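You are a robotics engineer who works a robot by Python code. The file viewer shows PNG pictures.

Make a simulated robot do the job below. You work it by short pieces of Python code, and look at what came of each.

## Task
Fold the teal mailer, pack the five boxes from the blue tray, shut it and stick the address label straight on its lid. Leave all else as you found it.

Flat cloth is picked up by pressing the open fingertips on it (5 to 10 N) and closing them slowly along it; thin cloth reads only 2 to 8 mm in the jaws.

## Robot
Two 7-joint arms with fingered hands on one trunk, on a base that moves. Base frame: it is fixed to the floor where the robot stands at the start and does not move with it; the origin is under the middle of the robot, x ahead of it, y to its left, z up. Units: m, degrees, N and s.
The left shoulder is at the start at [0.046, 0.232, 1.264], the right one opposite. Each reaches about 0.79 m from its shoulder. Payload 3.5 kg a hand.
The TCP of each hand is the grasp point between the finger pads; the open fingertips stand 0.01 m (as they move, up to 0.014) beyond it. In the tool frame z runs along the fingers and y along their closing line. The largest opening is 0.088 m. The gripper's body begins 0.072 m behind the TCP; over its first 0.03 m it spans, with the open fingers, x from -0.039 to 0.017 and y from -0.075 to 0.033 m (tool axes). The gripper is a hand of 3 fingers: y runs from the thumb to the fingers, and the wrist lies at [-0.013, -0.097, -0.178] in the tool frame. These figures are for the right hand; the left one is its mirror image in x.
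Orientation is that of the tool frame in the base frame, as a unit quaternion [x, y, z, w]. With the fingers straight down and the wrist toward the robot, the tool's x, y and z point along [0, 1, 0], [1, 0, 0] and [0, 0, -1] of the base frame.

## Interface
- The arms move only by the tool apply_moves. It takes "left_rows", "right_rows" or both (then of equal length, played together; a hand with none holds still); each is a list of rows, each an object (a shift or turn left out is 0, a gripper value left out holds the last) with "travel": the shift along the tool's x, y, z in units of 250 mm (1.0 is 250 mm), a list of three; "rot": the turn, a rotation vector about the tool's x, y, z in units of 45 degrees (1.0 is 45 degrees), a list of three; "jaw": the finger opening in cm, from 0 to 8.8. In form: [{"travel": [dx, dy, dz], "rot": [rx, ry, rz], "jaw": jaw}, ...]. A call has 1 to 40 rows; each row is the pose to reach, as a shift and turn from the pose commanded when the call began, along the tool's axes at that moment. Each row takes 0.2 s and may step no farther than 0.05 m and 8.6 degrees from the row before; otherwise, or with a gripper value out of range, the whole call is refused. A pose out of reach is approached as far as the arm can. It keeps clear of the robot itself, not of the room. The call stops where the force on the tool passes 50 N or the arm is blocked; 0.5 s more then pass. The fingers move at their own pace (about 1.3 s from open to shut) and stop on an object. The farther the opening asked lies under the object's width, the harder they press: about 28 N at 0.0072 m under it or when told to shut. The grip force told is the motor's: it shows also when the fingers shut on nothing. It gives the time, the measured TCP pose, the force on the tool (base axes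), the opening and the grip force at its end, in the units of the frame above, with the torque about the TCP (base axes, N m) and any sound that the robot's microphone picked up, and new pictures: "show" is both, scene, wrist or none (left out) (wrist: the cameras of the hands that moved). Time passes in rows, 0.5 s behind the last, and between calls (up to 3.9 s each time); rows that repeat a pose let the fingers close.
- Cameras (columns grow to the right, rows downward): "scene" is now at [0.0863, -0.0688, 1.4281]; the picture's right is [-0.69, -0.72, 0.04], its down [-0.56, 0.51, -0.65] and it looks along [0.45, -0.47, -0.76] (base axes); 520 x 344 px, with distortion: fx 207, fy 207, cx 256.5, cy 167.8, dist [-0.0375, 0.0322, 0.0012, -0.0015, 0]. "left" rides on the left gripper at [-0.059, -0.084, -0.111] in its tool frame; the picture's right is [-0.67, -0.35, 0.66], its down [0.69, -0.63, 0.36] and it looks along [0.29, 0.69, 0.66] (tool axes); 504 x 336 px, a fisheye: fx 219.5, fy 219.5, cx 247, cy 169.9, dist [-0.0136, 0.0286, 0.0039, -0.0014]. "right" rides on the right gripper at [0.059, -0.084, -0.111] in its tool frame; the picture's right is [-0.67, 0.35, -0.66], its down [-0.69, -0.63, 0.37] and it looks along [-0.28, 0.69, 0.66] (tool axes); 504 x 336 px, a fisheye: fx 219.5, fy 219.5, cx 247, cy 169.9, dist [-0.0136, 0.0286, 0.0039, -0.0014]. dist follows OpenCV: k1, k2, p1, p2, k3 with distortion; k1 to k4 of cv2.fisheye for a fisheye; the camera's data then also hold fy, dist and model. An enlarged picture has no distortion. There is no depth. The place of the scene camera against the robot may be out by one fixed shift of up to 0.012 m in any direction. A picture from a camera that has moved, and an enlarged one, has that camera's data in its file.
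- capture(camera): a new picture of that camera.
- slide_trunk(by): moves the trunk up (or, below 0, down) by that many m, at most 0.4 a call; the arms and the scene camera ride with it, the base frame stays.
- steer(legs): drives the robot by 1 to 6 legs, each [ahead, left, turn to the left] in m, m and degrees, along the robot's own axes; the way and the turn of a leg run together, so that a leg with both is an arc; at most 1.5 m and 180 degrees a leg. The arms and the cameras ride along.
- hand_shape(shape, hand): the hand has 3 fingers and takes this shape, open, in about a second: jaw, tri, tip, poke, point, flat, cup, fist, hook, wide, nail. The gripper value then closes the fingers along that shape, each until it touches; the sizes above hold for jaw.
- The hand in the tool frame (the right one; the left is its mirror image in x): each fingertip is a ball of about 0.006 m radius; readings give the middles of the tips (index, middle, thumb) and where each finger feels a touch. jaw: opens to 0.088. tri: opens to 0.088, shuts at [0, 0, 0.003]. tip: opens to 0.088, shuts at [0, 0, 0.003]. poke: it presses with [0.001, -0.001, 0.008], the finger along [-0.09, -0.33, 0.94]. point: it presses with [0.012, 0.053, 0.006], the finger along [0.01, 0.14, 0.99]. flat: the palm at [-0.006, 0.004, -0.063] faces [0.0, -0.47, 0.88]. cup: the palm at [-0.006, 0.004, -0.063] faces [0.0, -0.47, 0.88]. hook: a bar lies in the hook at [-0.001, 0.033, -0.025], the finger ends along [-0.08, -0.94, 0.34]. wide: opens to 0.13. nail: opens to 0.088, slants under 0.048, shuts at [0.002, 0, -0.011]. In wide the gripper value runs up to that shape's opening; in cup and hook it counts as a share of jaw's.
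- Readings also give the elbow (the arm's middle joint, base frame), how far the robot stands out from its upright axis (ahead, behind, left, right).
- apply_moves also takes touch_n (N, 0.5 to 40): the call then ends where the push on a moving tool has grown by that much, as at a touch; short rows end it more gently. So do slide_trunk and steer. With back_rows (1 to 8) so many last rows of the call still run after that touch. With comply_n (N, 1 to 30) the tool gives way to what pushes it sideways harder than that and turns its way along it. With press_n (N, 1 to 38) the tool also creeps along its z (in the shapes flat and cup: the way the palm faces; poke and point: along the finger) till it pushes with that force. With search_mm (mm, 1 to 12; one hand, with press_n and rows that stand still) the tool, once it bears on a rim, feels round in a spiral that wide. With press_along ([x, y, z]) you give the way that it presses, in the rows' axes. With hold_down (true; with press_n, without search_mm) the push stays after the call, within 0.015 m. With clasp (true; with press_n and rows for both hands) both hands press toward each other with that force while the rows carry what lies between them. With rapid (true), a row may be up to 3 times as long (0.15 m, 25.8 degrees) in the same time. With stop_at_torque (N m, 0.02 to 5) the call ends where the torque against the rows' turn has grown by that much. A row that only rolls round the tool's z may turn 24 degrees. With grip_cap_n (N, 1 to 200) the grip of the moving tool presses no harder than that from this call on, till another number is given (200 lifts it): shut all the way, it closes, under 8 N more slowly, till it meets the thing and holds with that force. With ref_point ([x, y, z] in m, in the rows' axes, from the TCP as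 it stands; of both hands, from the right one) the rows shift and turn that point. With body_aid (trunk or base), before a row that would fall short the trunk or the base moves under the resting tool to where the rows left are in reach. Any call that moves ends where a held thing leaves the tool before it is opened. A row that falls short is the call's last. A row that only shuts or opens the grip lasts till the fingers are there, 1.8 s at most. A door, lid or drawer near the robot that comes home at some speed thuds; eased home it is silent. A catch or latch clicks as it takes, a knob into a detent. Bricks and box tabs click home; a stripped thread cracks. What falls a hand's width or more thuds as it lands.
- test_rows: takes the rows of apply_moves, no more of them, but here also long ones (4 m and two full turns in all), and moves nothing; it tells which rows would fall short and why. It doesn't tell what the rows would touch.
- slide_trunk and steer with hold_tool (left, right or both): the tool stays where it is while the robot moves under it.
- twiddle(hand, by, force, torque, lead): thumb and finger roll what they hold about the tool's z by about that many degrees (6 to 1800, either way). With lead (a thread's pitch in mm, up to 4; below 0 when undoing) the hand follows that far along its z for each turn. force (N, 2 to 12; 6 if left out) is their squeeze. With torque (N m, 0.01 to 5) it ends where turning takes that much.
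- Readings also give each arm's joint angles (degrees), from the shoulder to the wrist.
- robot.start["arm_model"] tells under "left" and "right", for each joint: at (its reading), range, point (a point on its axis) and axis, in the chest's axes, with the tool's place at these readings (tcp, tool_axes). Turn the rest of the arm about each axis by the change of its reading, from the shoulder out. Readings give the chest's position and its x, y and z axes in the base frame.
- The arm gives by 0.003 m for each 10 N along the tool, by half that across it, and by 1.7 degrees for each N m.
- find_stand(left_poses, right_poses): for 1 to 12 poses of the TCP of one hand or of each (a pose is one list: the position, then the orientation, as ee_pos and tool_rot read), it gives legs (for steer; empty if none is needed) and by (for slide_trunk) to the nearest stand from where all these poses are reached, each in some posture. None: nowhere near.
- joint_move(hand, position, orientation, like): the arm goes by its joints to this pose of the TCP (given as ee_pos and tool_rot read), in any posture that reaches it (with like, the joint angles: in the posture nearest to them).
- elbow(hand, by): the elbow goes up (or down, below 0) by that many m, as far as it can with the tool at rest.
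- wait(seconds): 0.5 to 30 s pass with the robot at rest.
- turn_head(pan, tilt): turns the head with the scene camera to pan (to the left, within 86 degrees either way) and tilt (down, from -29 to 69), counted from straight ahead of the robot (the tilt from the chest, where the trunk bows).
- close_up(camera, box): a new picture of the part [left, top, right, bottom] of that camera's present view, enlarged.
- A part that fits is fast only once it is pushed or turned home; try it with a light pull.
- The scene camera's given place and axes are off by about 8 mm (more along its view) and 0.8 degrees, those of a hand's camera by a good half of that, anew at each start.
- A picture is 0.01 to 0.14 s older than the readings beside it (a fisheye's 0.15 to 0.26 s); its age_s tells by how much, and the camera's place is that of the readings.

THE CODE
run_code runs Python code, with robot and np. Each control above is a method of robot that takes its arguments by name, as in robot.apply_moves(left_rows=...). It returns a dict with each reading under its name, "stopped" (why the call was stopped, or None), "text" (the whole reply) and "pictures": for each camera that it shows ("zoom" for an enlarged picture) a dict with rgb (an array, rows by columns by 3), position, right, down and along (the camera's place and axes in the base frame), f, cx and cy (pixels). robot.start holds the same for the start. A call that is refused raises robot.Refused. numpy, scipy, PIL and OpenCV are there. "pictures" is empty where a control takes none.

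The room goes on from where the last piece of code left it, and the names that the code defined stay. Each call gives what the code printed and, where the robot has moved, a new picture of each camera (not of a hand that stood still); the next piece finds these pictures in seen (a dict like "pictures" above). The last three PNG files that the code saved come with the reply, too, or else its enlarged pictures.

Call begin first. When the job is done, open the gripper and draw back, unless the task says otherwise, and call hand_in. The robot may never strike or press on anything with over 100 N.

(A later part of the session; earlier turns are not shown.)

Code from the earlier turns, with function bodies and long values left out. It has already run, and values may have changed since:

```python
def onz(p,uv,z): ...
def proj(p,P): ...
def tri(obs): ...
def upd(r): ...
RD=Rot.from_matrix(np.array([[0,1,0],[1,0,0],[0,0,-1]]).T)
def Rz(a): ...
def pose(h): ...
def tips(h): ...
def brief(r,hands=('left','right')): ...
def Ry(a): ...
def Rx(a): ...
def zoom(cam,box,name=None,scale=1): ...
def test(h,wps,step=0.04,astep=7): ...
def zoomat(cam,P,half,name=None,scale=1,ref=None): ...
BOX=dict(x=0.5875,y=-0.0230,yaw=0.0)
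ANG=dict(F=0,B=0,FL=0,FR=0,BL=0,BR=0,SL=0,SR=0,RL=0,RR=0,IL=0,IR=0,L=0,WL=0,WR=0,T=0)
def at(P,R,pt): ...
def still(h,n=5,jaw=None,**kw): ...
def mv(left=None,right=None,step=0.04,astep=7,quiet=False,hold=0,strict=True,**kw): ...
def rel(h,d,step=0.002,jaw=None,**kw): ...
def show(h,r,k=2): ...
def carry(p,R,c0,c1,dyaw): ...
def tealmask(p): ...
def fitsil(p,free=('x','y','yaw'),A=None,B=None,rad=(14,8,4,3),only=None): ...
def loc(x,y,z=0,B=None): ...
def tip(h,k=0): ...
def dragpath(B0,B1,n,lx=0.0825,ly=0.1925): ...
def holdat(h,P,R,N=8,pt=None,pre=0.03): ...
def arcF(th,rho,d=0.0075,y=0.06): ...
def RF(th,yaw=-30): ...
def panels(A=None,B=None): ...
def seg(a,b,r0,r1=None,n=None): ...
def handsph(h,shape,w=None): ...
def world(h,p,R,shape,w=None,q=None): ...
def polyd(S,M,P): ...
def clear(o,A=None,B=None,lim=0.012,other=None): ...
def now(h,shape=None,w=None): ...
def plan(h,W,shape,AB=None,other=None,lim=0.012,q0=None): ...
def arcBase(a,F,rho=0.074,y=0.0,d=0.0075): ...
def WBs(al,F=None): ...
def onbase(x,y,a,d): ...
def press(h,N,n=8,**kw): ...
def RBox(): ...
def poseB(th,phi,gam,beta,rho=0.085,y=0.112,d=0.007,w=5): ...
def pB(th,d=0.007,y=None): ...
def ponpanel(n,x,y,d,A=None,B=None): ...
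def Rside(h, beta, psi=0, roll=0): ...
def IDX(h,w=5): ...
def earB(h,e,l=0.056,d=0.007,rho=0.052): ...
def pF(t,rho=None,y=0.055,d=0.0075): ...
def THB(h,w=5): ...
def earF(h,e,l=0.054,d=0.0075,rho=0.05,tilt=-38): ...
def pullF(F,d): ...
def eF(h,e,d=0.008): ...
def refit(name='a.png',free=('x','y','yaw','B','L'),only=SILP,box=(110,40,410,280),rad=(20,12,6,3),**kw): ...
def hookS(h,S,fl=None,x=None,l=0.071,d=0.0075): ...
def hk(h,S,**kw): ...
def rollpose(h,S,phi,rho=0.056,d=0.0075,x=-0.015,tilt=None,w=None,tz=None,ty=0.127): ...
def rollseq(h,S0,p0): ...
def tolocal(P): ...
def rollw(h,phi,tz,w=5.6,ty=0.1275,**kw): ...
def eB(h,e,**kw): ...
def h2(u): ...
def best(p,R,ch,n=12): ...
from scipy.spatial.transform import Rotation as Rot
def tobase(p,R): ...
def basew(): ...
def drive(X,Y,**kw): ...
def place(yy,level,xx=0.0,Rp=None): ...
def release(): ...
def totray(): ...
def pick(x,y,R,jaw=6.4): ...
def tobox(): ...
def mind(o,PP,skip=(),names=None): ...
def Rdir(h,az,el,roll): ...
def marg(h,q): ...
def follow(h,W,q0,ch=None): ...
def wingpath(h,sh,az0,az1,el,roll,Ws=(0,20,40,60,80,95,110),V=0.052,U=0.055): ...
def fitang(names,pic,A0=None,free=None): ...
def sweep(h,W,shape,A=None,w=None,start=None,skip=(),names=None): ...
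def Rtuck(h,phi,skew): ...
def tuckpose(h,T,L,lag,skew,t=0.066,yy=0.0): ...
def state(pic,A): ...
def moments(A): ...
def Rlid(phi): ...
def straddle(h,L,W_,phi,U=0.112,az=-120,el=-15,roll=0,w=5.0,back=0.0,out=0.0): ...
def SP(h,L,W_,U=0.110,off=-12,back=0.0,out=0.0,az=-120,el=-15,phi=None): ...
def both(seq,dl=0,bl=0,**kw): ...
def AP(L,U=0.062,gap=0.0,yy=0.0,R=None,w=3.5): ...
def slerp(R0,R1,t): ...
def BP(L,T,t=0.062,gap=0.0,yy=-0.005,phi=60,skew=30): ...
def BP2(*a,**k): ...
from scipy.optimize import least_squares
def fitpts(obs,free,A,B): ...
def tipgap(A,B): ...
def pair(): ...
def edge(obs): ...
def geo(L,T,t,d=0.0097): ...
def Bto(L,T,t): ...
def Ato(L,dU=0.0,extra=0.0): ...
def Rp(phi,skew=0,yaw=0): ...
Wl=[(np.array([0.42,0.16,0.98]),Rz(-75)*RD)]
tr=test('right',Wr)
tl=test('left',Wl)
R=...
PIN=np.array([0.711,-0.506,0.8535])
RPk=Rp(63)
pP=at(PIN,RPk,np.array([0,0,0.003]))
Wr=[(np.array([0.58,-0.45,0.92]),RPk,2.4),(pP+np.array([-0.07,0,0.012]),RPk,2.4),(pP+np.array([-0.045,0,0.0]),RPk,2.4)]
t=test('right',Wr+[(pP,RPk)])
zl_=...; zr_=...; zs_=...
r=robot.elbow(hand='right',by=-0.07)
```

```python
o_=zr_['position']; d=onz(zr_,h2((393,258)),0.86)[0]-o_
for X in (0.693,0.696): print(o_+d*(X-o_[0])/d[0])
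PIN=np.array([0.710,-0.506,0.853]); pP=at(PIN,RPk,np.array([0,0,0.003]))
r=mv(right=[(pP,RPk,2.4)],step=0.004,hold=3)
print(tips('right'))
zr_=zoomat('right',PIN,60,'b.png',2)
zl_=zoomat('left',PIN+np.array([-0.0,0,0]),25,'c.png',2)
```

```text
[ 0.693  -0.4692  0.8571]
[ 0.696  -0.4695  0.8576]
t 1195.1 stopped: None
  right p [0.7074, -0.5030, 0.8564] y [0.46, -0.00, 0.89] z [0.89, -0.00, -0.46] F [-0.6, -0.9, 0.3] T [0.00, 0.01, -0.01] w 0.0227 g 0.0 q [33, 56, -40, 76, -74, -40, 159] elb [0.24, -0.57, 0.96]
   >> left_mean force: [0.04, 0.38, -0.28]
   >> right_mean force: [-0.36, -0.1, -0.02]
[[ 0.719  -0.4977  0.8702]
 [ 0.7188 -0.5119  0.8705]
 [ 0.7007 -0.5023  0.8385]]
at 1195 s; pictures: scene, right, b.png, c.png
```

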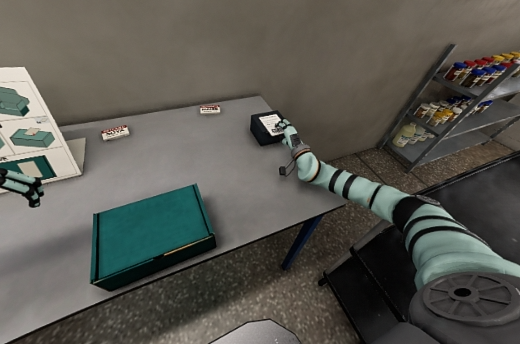

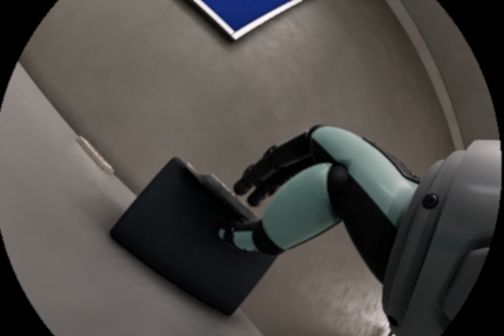

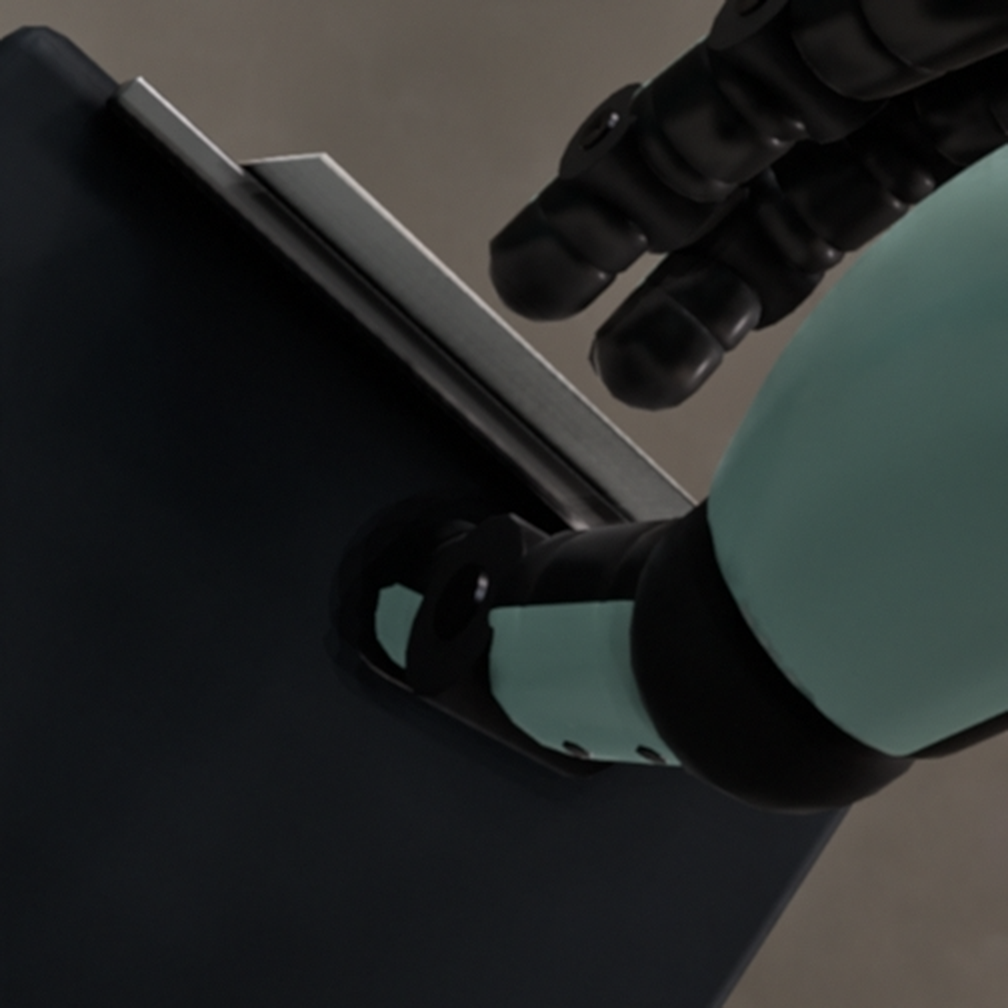

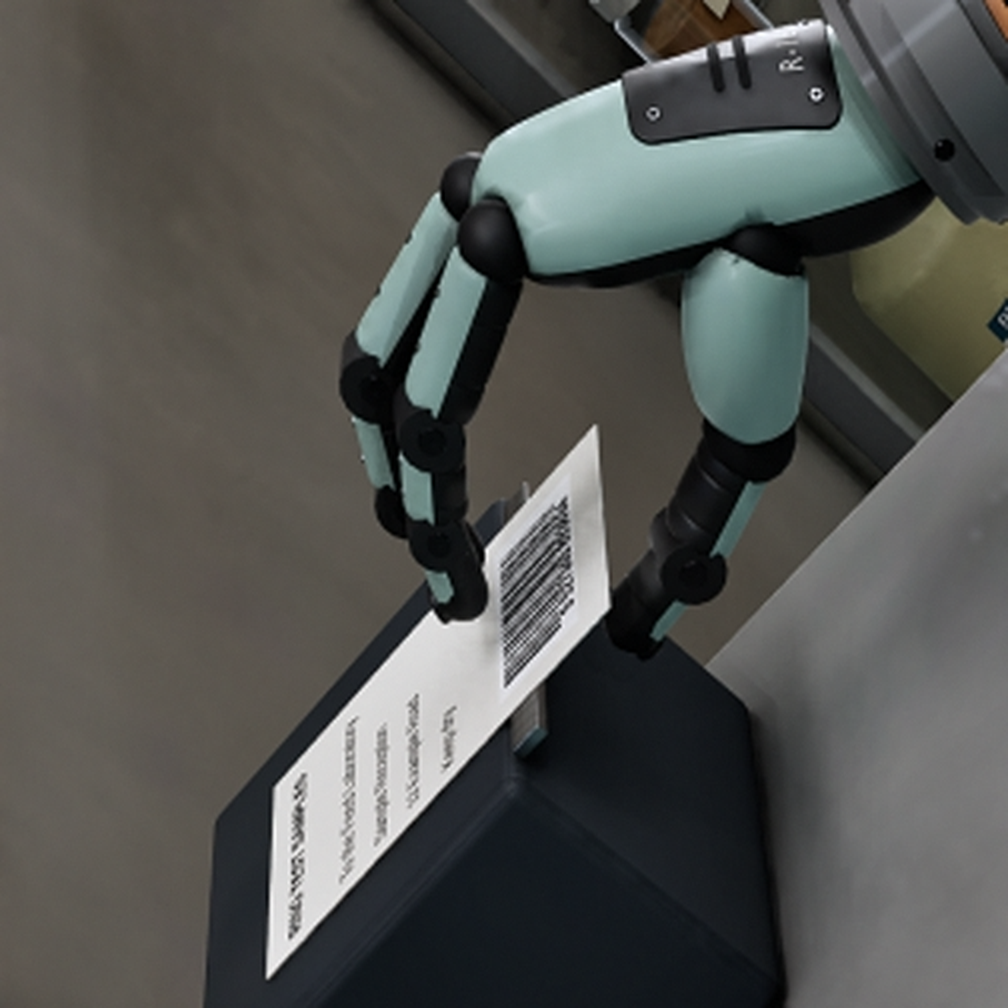

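```python
o_=zr_['position']; d=onz(zr_,h2((324,153)),0.86)[0]-o_
for X in (0.693,0.696): print(o_+d*(X-o_[0])/d[0])
print(tri([(zr_,h2((324,153))),(zl_,h2((609,607)))]))
print(tri([(zr_,h2((545,265))),(zl_,h2((460,592)))]), tips('right')[0])
```

```text
[ 0.693  -0.4691  0.8579]
[ 0.696  -0.4696  0.8586]
(array([ 0.6942, -0.4677,  0.8551]), [0.0034, 0.0034])
(array([ 0.7237, -0.4979,  0.8685]), [0.0038, 0.0038]) [ 0.719  -0.4977  0.8702]
at 1195 s; pictures: none, as the robot has not moved
```

```python
for k in range(3):
    print(k,(proj(zr_,tips('right')[k])[0]*2+0.5).round(),(proj(zl_,tips('right')[k])[0]*2+0.5).round())
for z_ in (0.852,0.855,0.858):
    P=np.array([0.695,-0.4685,z_]); print(z_,(proj(zr_,P)[0]*2+0.5).round(),(proj(zl_,P)[0]*2+0.5).round())
```

```text
0 [537. 265.] [459. 552.]
1 [634. 355.] [458. 515.]
2 [429. 591.] [636. 581.]
0.852 [262. 204.] [610. 601.]
0.855 [287. 176.] [598. 591.]
0.858 [312. 148.] [586. 581.]
at 1195 s; pictures: none, as the robot has not moved
```

```python
PIN=np.array([0.708,-0.5055,0.8565]); pP=at(PIN,RPk,np.array([0,0,0.003]))
r=mv(right=[(pP,RPk,2.4)],step=0.002,hold=4)
r=still('right',4,jaw=0.8,grip_cap_n=10); print(tips('right'))
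r=still('right',8,jaw=0,grip_cap_n=10); print(tips('right'), r['right_fingertips'])
zr_=zoomat('right',PIN,60,'b.png',2)
zl_=zoomat('left',PIN+np.array([0.02,0,0]),25,'c.png',2)
```

```text
t 1196.4 stopped: None
  right p [0.7059, -0.5055, 0.8571] y [0.46, -0.00, 0.89] z [0.89, -0.00, -0.46] F [0.1, -0.4, -0.2] T [-0.01, 0.00, 0.00] w 0.0227 g 0.1 q [32, 57, -39, 76, -74, -40, 160] elb [0.24, -0.57, 0.97]
   >> left_mean force: [-0.06, -0.09, -0.23]
   >> right_mean force: [0.09, 0.18, -0.07]
t 1198.1 stopped: None
  right p [0.7059, -0.5055, 0.8571] y [0.46, -0.00, 0.89] z [0.89, -0.00, -0.46] F [0.2, -0.0, -0.1] T [-0.02, -0.01, -0.01] w 0.0075 g 0.1 q [32, 57, -39, 76, -74, -40, 160] elb [0.24, -0.57, 0.97]
   >> left_mean force: [0.17, 0.17, 0.01]
   >> right_mean force: [0.1, -0.06, 0.04]
[[ 0.7141 -0.5005  0.864 ]
 [ 0.7124 -0.515   0.8646]
 [ 0.704  -0.5065  0.8461]]
t 1200.5 stopped: None
  right p [0.7061, -0.5051, 0.8574] y [0.45, 0.00, 0.89] z [0.89, -0.01, -0.45] F [0.3, -0.6, 1.0] T [-0.01, -0.16, 0.00] w 0.0001 g 9.9 q [32, 57, -40, 76, -75, -40, 160] elb [0.24, -0.57, 0.96]
   >> left_mean force: [0.08, 0.07, -0.02]
   >> right_mean force: [0.35, -0.47, 0.98]
   >> right_touch: [[0.0056, 0.0027, 0.0052], [-0.0122, 0.0027, 0.007], [-0.0003, -0.004, -0.0056]]
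[[ 0.7117 -0.4992  0.8606]
 [ 0.7114 -0.5145  0.8617]
 [ 0.7046 -0.5049  0.8512]] [[0.0059, 0.0054, 0.0035], [-0.0094, 0.0062, 0.0028], [0.0003, -0.0062, 0.0015]]
at 1201 s; pictures: scene, right, b.png, c.png
```

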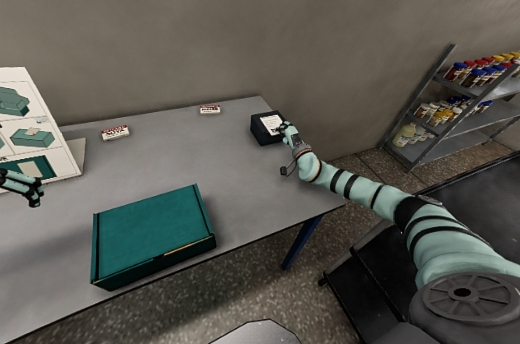

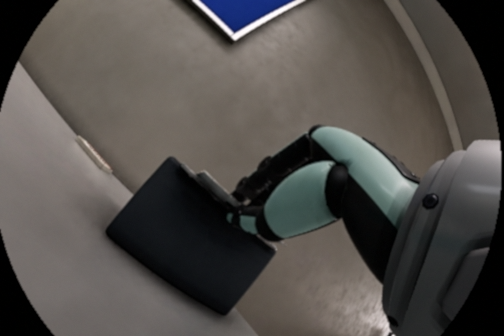

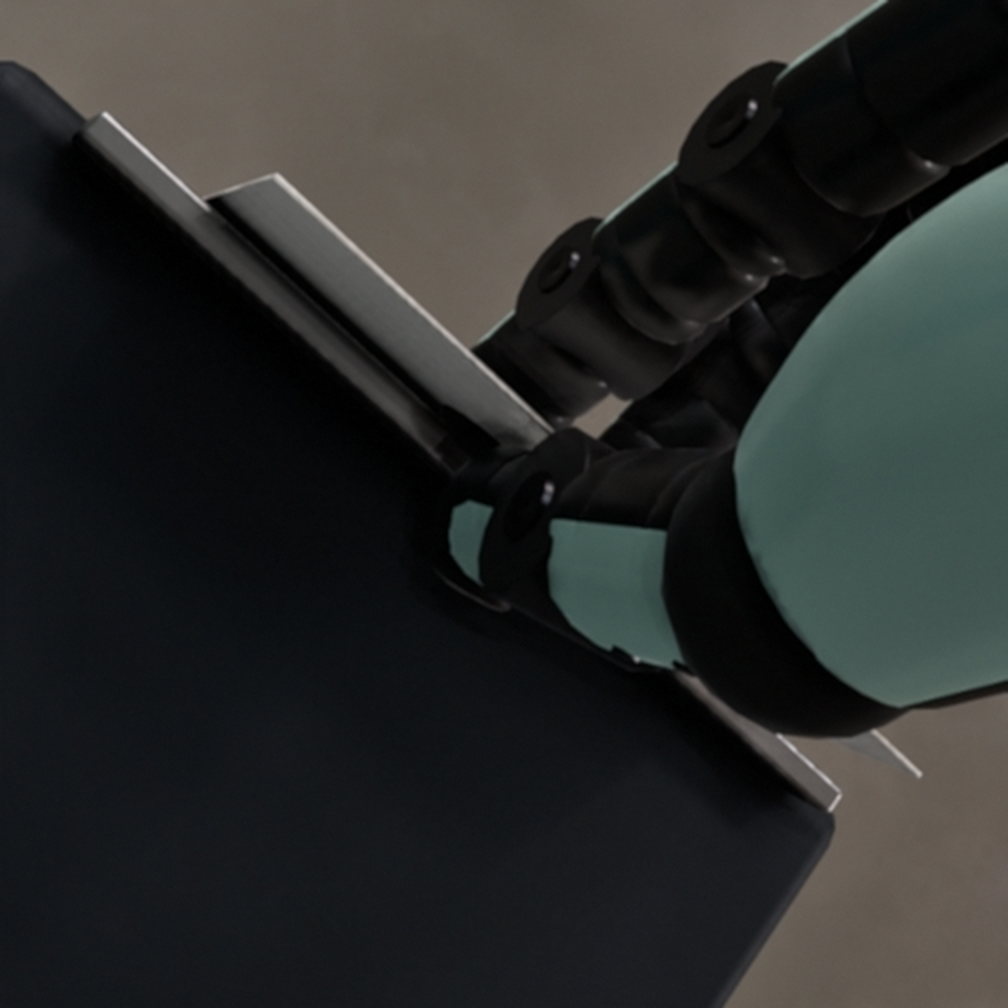

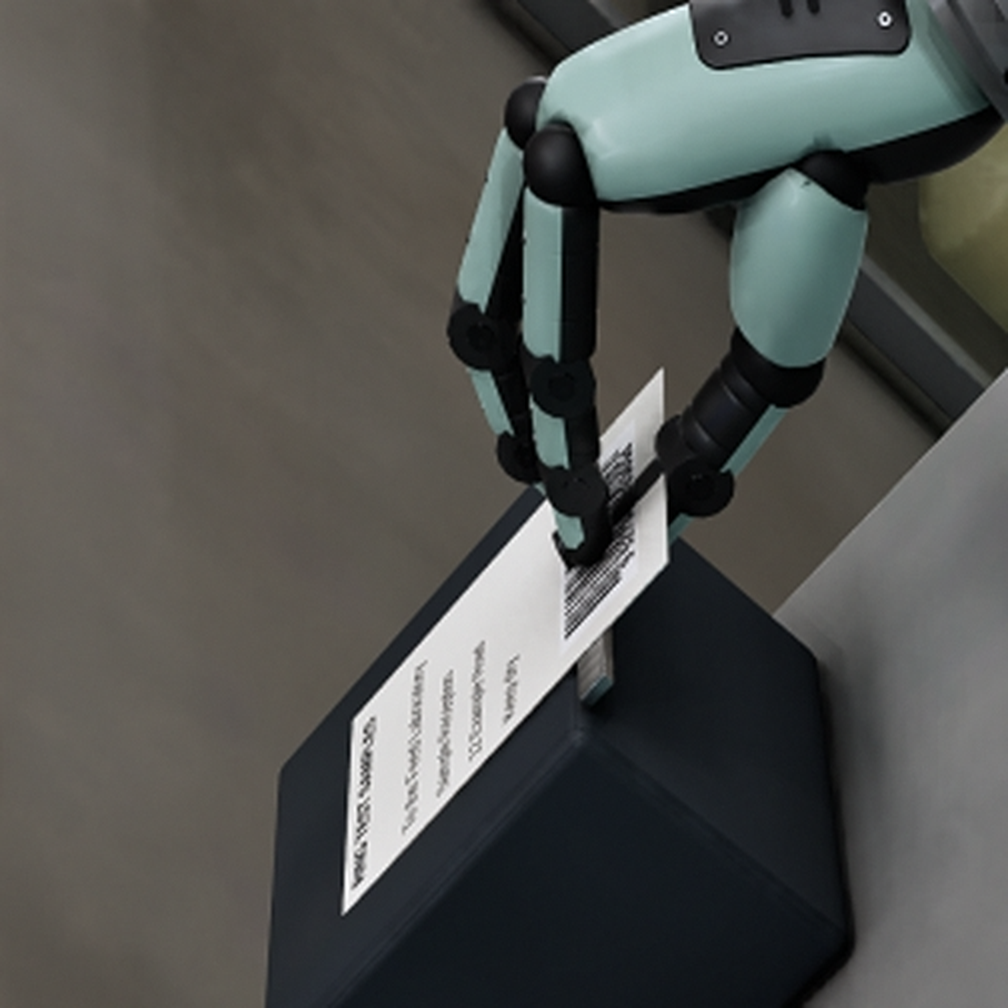

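```python
r=rel('right',[-0.004,0,0.012],step=0.0015,touch_n=8,strict=False); print(r.get('heard'), r['right_fingertips'])
r=still('right',3)
zl_=zoomat('left',PIN+np.array([0.03,0,0]),28,'c.png',2)
zs_=zoomat('scene',PIN+np.array([0.03,0,0]),24,'a.png',2)
```

```text
t 1202.7 stopped: None
  right p [0.7019, -0.5065, 0.8678] y [0.46, 0.00, 0.89] z [0.89, -0.00, -0.46] F [0.1, -0.0, 1.0] T [0.02, -0.06, 0.02] w 0.0003 g 10.2 q [31, 58, -38, 79, -72, -39, 156] elb [0.23, -0.58, 0.97]
   >> right_touch: [[0.0055, 0.0008, 0.0042], [-0.0084, 0.0008, 0.0043], [0.0004, -0.0013, 0.0007]]
None [[0.0045, 0.0039, 0.0032], [-0.0095, 0.0053, 0.0024], [0.0005, -0.0041, 0.0019]]
t 1203.4 stopped: None
  right p [0.7018, -0.5064, 0.8679] y [0.46, 0.00, 0.89] z [0.89, -0.00, -0.46] F [0.0, 0.0, 1.0] T [0.02, -0.02, -0.02] w 0.0003 g 10.1 q [31, 58, -38, 79, -72, -39, 156] elb [0.23, -0.58, 0.97]
   >> left_mean force: [0.03, -0.13, 0.14]
   >> right_mean force: [-0.01, -0.18, 0.66]
   >> right_touch: [[0.0043, 0.0009, 0.0039], [-0.009, 0.0004, 0.0041], [0.0001, -0.0011, 0.0005]]
at 1203 s; pictures: scene, right, c.png, a.png
```

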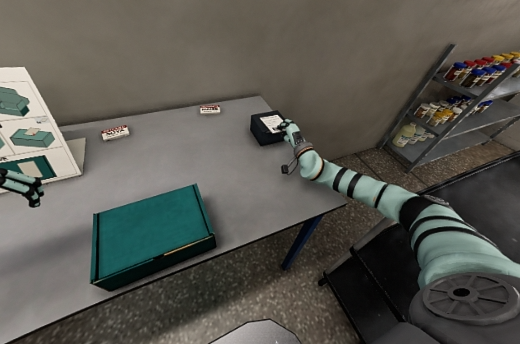

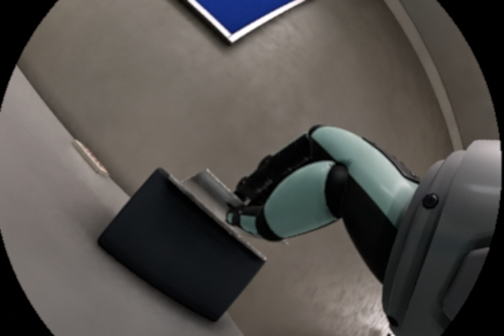

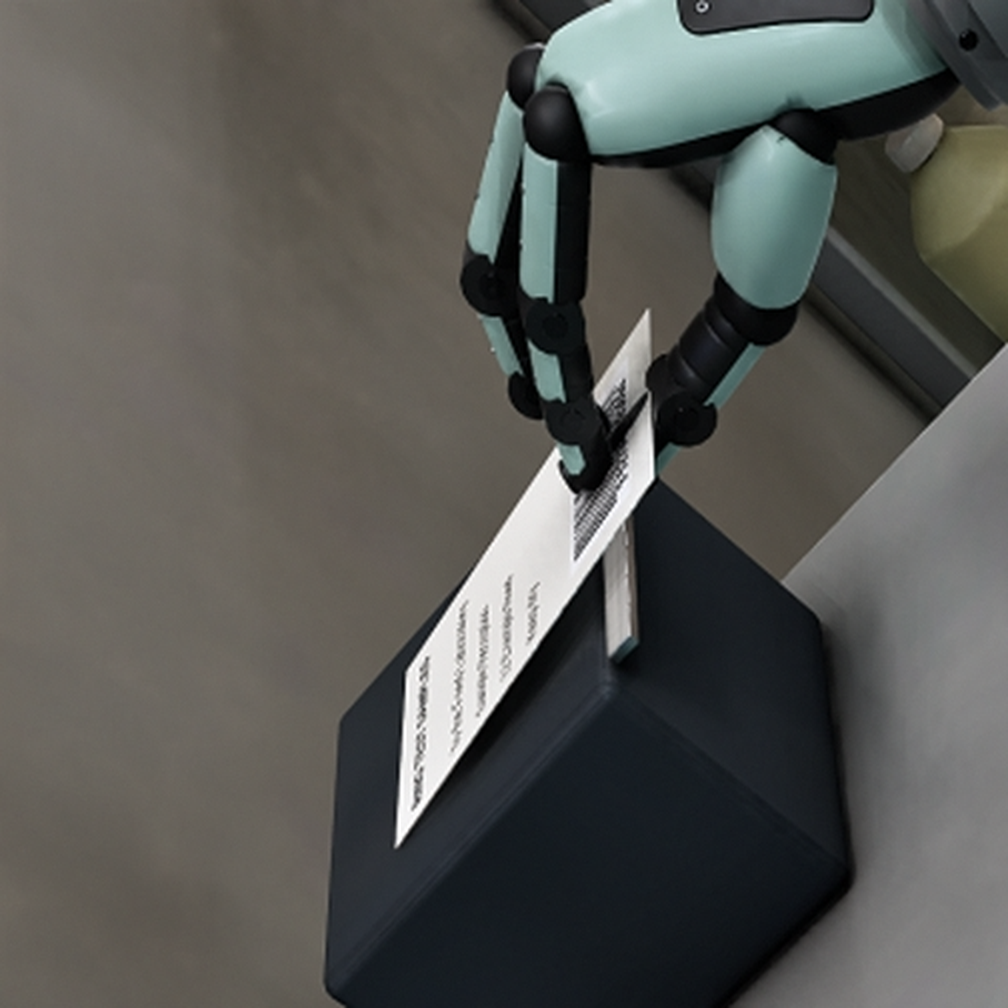

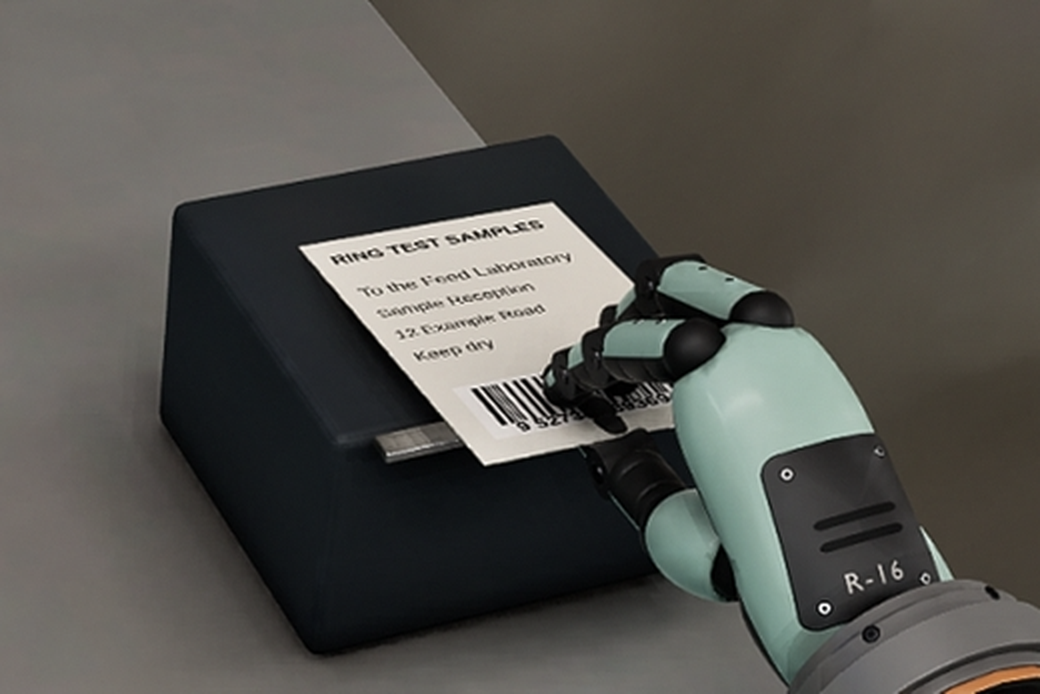

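```python
r=rel('right',[-0.004,0,0.03],step=0.002); print(r['right_fingertips'])
r=rel('right',[-0.01,0,0.04],step=0.004,hold=2); print(r['right_fingertips'])
p,R=pose('right')
zl_=zoomat('left',p+np.array([0.03,0,-0.02]),32,'c.png',2)
zs_=zoomat('scene',p+np.array([0.03,0,-0.02]),26,'a.png',2)
```

```text
t 1206.9 stopped: None
  right p [0.6977, -0.5048, 0.8977] y [0.45, 0.00, 0.89] z [0.89, -0.00, -0.45] F [1.1, -0.0, -0.5] T [0.00, 0.01, -0.01] w 0.0001 g 10.0 q [30, 62, -35, 86, -64, -38, 148] elb [0.22, -0.59, 0.98]
   >> right_touch: [[0.0059, 0.0004, 0.0023], [-0.009, 0.0002, 0.003], [0.0009, -0.001, 0.0022]]
[[0.0061, 0.003, 0.0031], [-0.0095, 0.0053, 0.0024], [0.0014, -0.0048, 0.0031]]
t 1209.6 stopped: None
  right p [0.6882, -0.5054, 0.9384] y [0.45, 0.00, 0.89] z [0.89, -0.00, -0.45] F [-0.1, 0.0, -0.3] T [0.00, 0.01, 0.02] w 0.0001 g 9.8 q [29, 68, -33, 93, -53, -38, 141] elb [0.22, -0.61, 1.01]
   >> left_mean force: [-0.13, 0.13, 0.23]
   >> right_mean force: [0.44, 0.29, 0.18]
   >> right_touch: [[0.0051, 0.0001, 0.002], [-0.0087, 0.0003, 0.0028], [0.0004, 0.0, 0.0015]]
[[0.0061, 0.003, 0.0031], [-0.0095, 0.0053, 0.0024], [0.0014, -0.0048, 0.0031]]
at 1210 s; pictures: scene, right, c.png, a.png
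```

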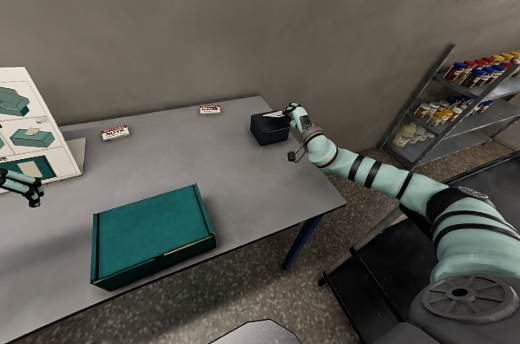

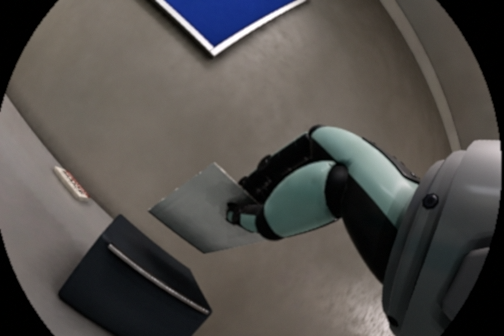

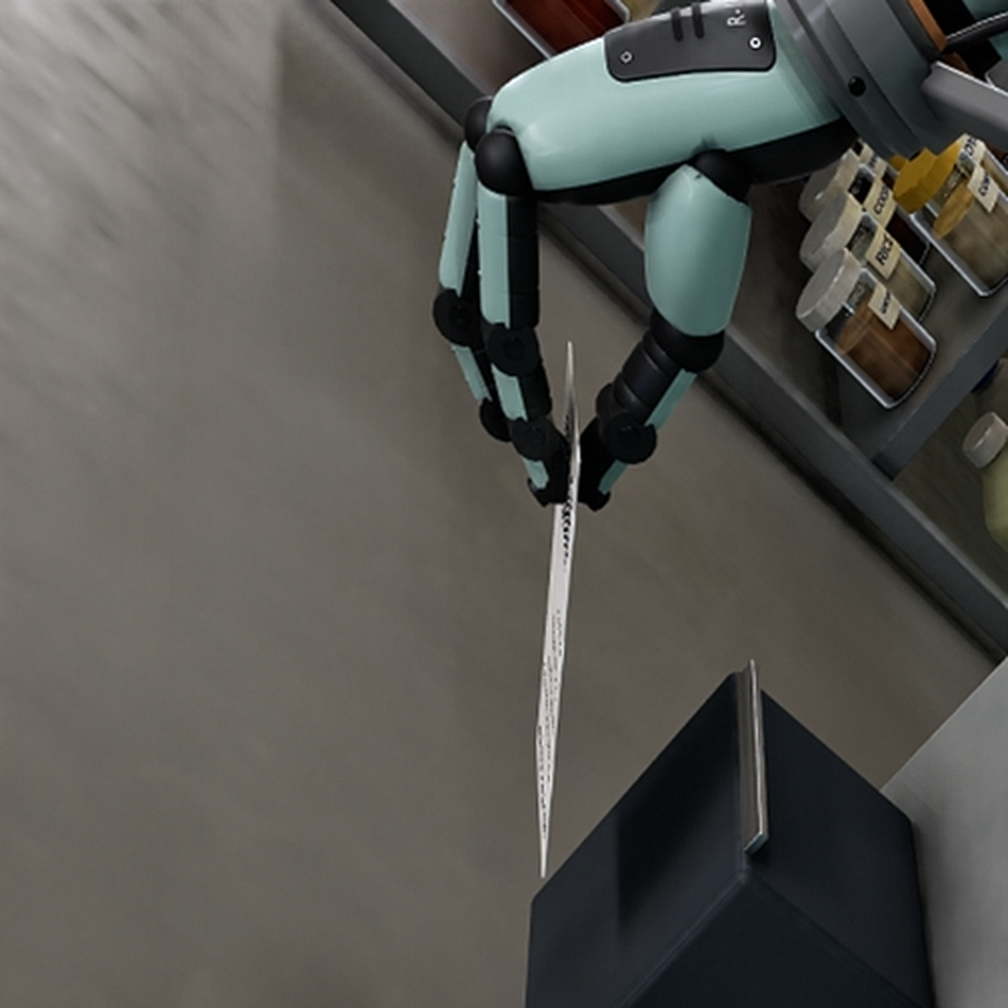

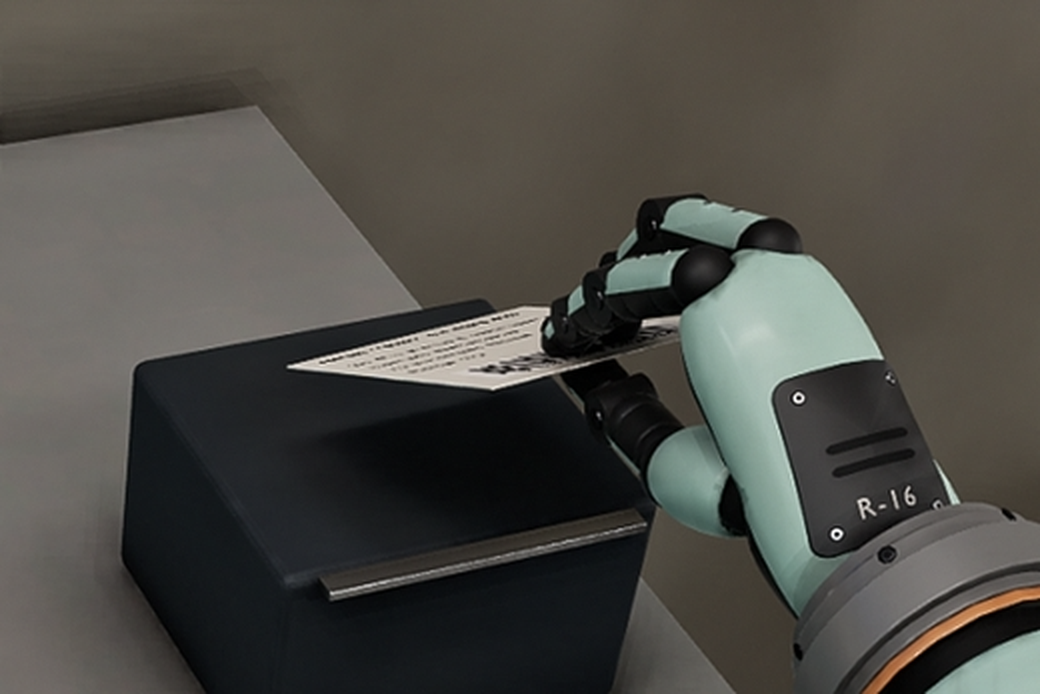

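```python
zq=zoom('right',[135,150,260,265],'a.png',2)
Wr=[(np.array([0.60,-0.44,0.97]),RPk),(np.array([0.55,-0.30,0.97]),RPk)]
t=test('right',Wr); print(t)
pq,Rq=pose('right')
if 'every row' in t:
    r=mv(right=Wr,step=0.02)
    r=drive(-0.06,-0.04); brief(r)
    r=robot.turn_head(pan=-5,tilt=40); upd(r)
```

```text
every row is in reach
right fingertips at the last pose, as now bent (base frame): [[0.381, -0.497, 0.971], [0.376, -0.511, 0.973], [0.375, -0.5, 0.964]]
t 1213.5 stopped: None
  right p [0.5474, -0.3007, 0.9704] y [0.45, 0.00, 0.89] z [0.89, 0.00, -0.45] F [-0.3, 0.4, 0.9] T [0.02, -0.01, -0.01] w 0.0007 g 10.3 q [25, 54, -42, 135, -25, -78, 106] elb [0.21, -0.57, 0.94]
   >> right_touch: [[0.0051, -0.0003, 0.0029], [-0.0093, 0.0013, 0.0023], [0.0006, -0.0002, 0.0023]]
drive None [-0.0576 -0.0383  0.35  ] None
t 1215.3 stopped: None
  left p [0.4318, 0.1901, 0.9803] y [0.26, -0.97, -0.00] z [0.00, 0.00, -1.00] F [0.2, -0.2, 0.3] T [0.02, -0.04, -0.02] w 0.035 g 0.1 q [50, 57, -14, 103, 129, -109, 4] elb [0.20, 0.42, 1.02]
  right p [0.4491, -0.2314, 0.9701] y [0.45, 0.00, 0.89] z [0.89, 0.01, -0.45] F [-0.2, 0.8, -0.1] T [-0.00, 0.03, 0.00] w 0.0007 g 10.0 q [25, 54, -42, 135, -25, -78, 106] elb [0.11, -0.50, 0.93]
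   >> right_touch: [[0.0049, -0.0001, 0.0032], [-0.0103, 0.0006, 0.0031], [0.0009, -0.0003, 0.002]]
at 1217 s; pictures: scene, right, left, a.png
```

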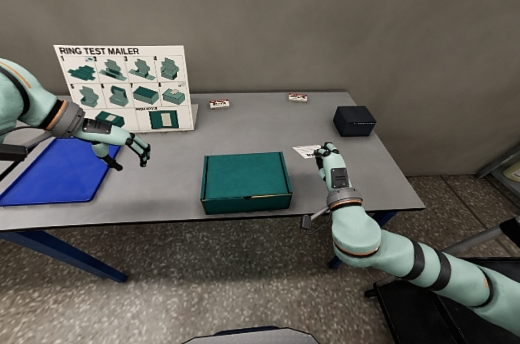

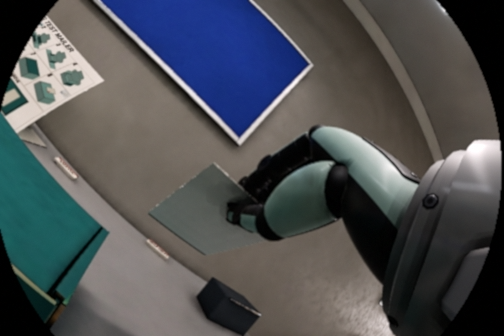

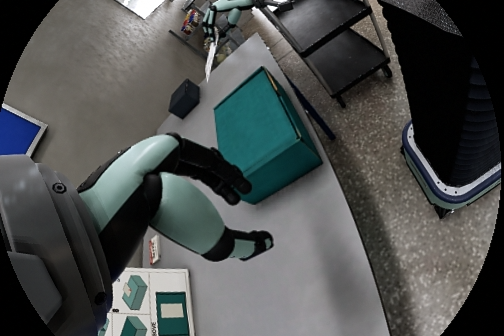

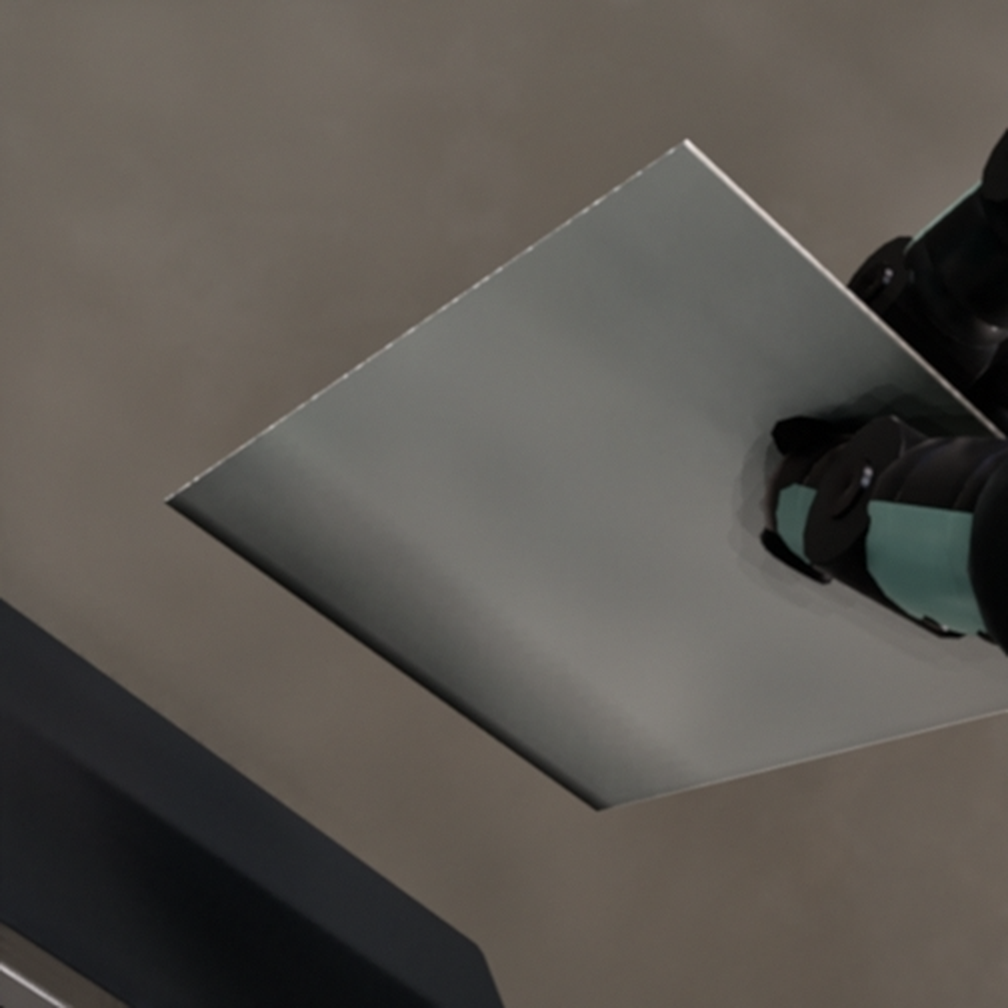

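```python
zbx=zoom('scene',[190,140,304,216],'a.png',2)
p,R=pose('right')
zlab=zoomat('scene',p+np.array([0.035,0,-0.02]),26,'b.png',2)
zq2=zoom('right',[135,150,260,265])
zbl=zoomat('left',loc(0,-0.03,0.13),110,'c.png',2)
```

```text
at 1217 s; pictures: a.png, b.png, c.png
```

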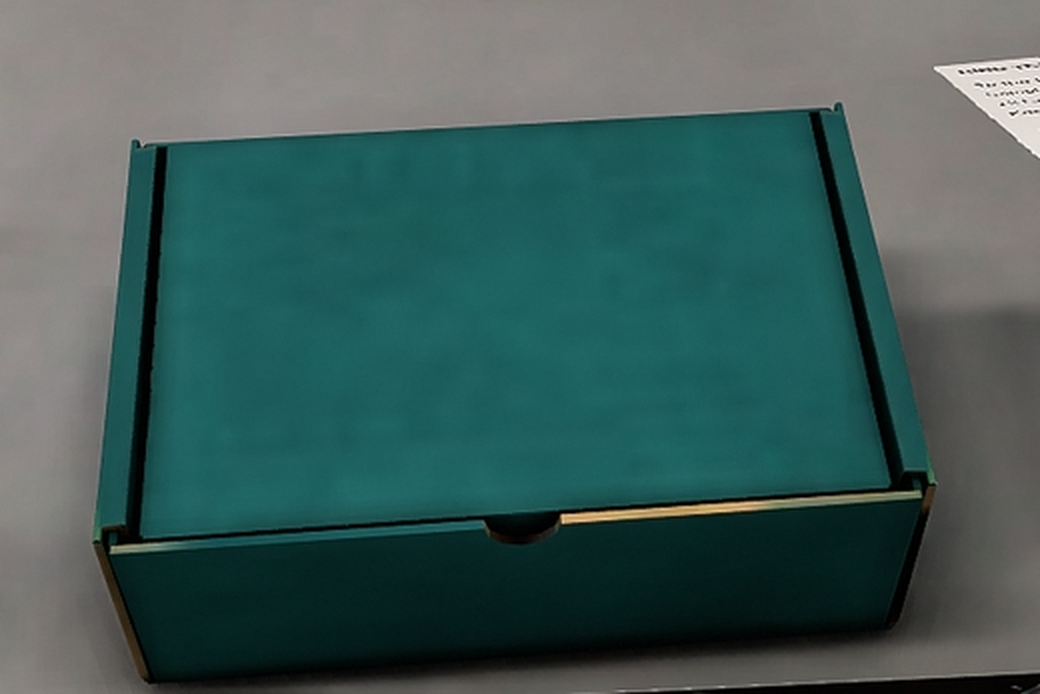

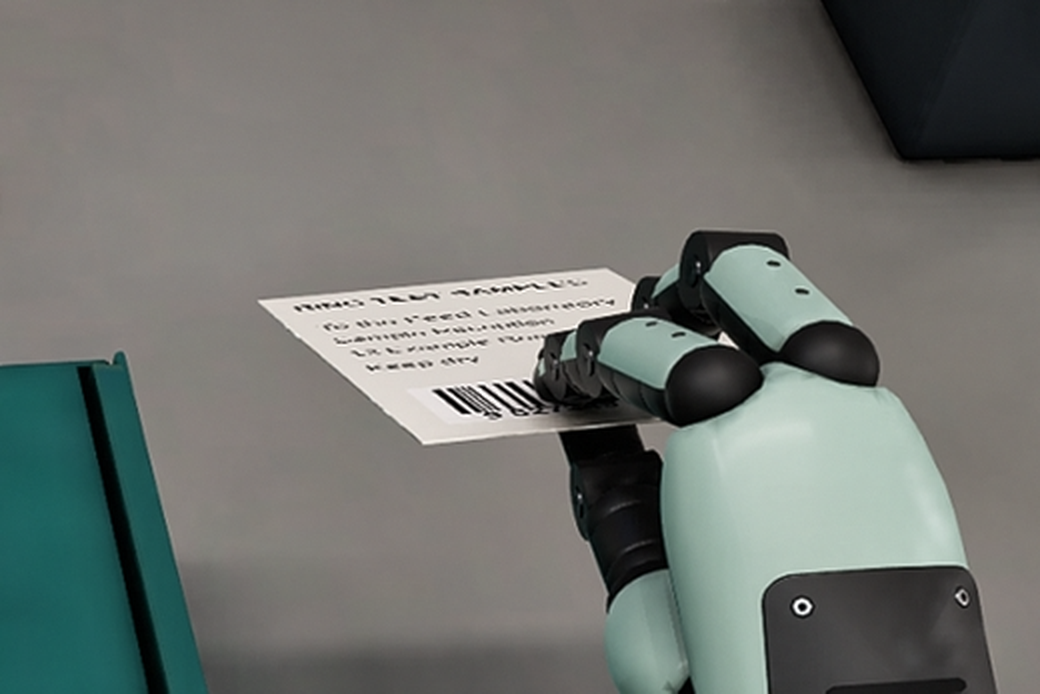

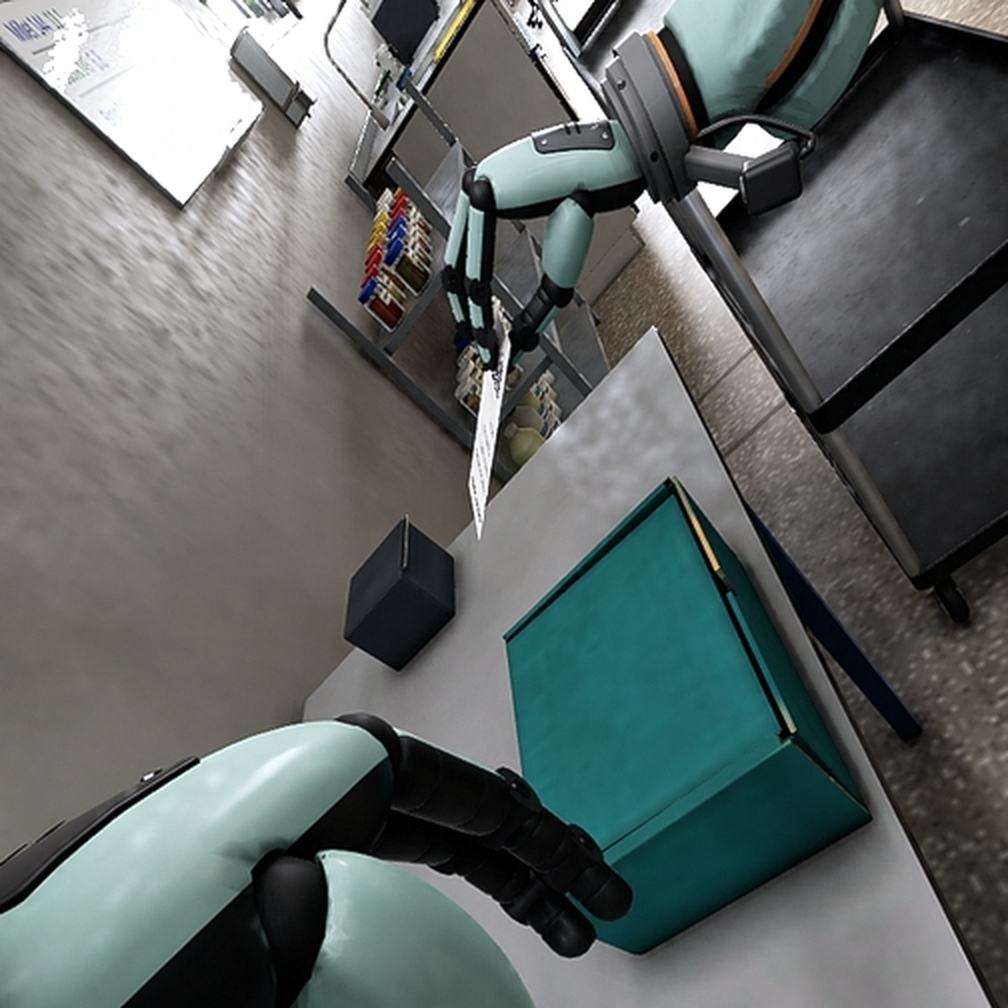

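```python
lc=[onz(zbx,h2((167,146)),0.8665)[0],onz(zbx,h2((810,111)),0.8665)[0],onz(zbx,h2((890,487)),0.8605)[0],onz(zbx,h2((139,538)),0.8605)[0]]
lc=np.array(lc); print(lc.round(4),lc.mean(0).round(4))
ang=lambda a,b: np.degrees(np.arctan2(*(b-a)[[1,0]]))
print(ang(lc[3],lc[0]),ang(lc[2],lc[1]),ang(lc[1],lc[0])-90,ang(lc[2],lc[3])-90)
oc=np.array([onz(zbx,h2(u),z_)[0] for u,z_ in [((135,141),0.864),((840,103),0.864),((936,485),0.863),((93,543),0.863)]]); print(oc.round(4),oc.mean(0).round(4))
print('left cam corners',tri([(zbx,h2((840,103))),(zbl,h2((503,637)))]),tri([(zbx,h2((936,485))),(zbl,h2((673,478)))]),tri([(zbx,h2((93,543))),(zbl,h2((788,740)))]))
LW,LL=0.076,0.1145
LC=np.array([[LL/2,LW/2,0],[LL/2,-LW/2,0],[-LL/2,-LW/2,0],[-LL/2,LW/2,0]])  # FL FR NR NL
def fitlabel(obs,x0,extra=None):
    def res(x):
        R_=Rot.from_rotvec(x[3:]); out=[]
        for pic,k,uv,w in obs: out+=list(w*(proj(pic,x[:3]+R_.apply(LC[k]))[0]-h2(uv)))
        if extra: out+=extra(x[:3],R_)
        return out
    s=least_squares(res,x0,x_scale=[1e-3]*3+[0.02]*3); return s.x[:3],Rot.from_rotvec(s.x[3:]),s.fun
p,R=pose('right'); pin=p+R.apply([0,0,0.003])
x0=np.r_[pin+np.array([0.037,0,-0.02]),0,np.radians(27),0]
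obs=[(zlab,0,(258,301),1),(zlab,1,(608,268),1),(zlab,3,(424,444),1),(zbl,0,(479,539),2),(zbl,1,(468,478),2)]
obsR=[(zq2,0,(165,500),0.6),(zq2,1,(598,810),0.6),(zq2,3,(686,141),0.6)]
for ob in (obs,obsR,obs+obsR):
    c,Rl,f=fitlabel(ob,x0,extra=lambda c,R_:[1000*R_.inv().apply(pin-c)[2]])
    print(c.round(4),Rl.as_euler('ZYX',degrees=True).round(2),'pinch in label',Rl.inv().apply(pin-c).round(4),np.round(f,1))
```

```text
[[ 0.5612  0.0522  0.8665]
 [ 0.5679 -0.1638  0.8665]
 [ 0.4189 -0.1678  0.8605]
 [ 0.4128  0.0482  0.8605]] [ 0.4902 -0.0578  0.8635]
1.5502814425023055 1.5072464631399023 1.7767918245233005 1.6207415324369805
[[ 0.5664  0.0636  0.864 ]
 [ 0.5738 -0.1753  0.864 ]
 [ 0.4173 -0.1807  0.863 ]
 [ 0.4102  0.0603  0.863 ]] [ 0.4919 -0.058   0.8635]
left cam corners (array([ 0.5729, -0.1752,  0.8638]), [0.0008, 0.0008]) (array([ 0.416 , -0.1804,  0.8616]), [0.0019, 0.0019]) (array([0.4088, 0.0596, 0.8657]), [0.0003, 0.0003])
[ 0.4857 -0.2315  0.9502] [ 1.04 31.35 -3.06] pinch in label [-0.0389  0.0008 -0.0015] [ 0.8  1.1  0.3  0.7 -0.7  0.5 -1.7 -2.1 -1.1  2.7 -1.5]
[ 0.4833 -0.2308  0.95  ] [ 1.75 30.32 -2.13] pinch in label [-0.037   0.0004  0.0005] [ 0.4  0.4 -0.5 -0.3  0.  -0.2  0.5]
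[ 0.4854 -0.2313  0.9503] [ 1.39 31.12 -2.59] pinch in label [-0.0386  0.0008 -0.0014] [-0.   0.4 -0.7  0.7  0.   1.  -2.1 -2.5 -1.   2.8  1.   2.2 -0.2 -0.3 -0.3 -0.9 -1.4]
at 1217 s; pictures: none, as the robot has not moved
```

```python
BOX.update(x=0.4905,y=-0.0579,yaw=1.6); ANG.update(L=92.4,B=90,F=90)
c,Rl,f=fitlabel(obs+obsR,x0,extra=lambda c,R_:[1000*R_.inv().apply(pin-c)[2]])
cT=R.inv().apply(c-p); RT=R.inv()*Rl
TGT=np.array([0.0005,-0.0195]); ZF=0.8658
def LP_(pitch,dz=0.0,dx=0,dy=0,dyaw=0):
    Rl_=Rz(BOX['yaw']+dyaw)*Ry(pitch)
    E=loc(TGT[0]+LL/2+dx,TGT[1]+dy,0); E[2]=ZF+dz
    cc=E-Rl_.apply([LL/2,0,0]); Rh=Rl_*RT.inv()
    return cc-Rh.apply(cT),Rh
print(Ry(24).apply([1,0,0]))
W=[LP_(24,0.04,dy=-0.06),LP_(24,0.03),LP_(24,0.008)]
t=test('right',W+[LP_(24,-0.012)]); print(t,sweep('right',[w+(0.1,) for w in W+[LP_(24,0),LP_(24,-0.010)]],'jaw'))
if 'every row' in t:
    r=mv(right=W,step=0.012,astep=3,hold=3)
    za=zoomat('scene',loc(0.0,-0.02,0.09),52,'a.png',2)
    zb=zoomat('left',loc(0.0,-0.02,0.10),60,'b.png',2)
    zc=zoom('right',[125,150,270,285],'c.png',2)
```

```text
[ 0.9135  0.     -0.4067]
every row is in reach
right fingertips at the last pose, as now bent (base frame): [[0.39, -0.256, 0.894], [0.383, -0.27, 0.896], [0.385, -0.26, 0.888]] [(60, 'thumb/F'), (50, 'thumb/F'), (28, 'thumb/F'), (21, 'thumb/F'), (11, 'thumb/F')]
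t 1220.6 stopped: None
  right p [0.4577, -0.0758, 0.9112] y [0.34, -0.04, 0.94] z [0.94, 0.01, -0.34] F [-1.1, -0.2, 0.1] T [0.00, 0.02, 0.03] w 0.0007 g 10.0 q [33, 23, -58, 110, -49, -85, 113] elb [0.16, -0.35, 0.86]
   >> left_mean force: [-0.05, -0.07, 0.14]
   >> right_mean force: [0.2, -0.19, -0.22]
   >> right_touch: [[0.0057, 0.0, 0.0025], [-0.0098, 0.001, 0.0024], [0.0013, 0.0, 0.002]]
at 1221 s; pictures: scene, right, a.png, b.png, c.png
```

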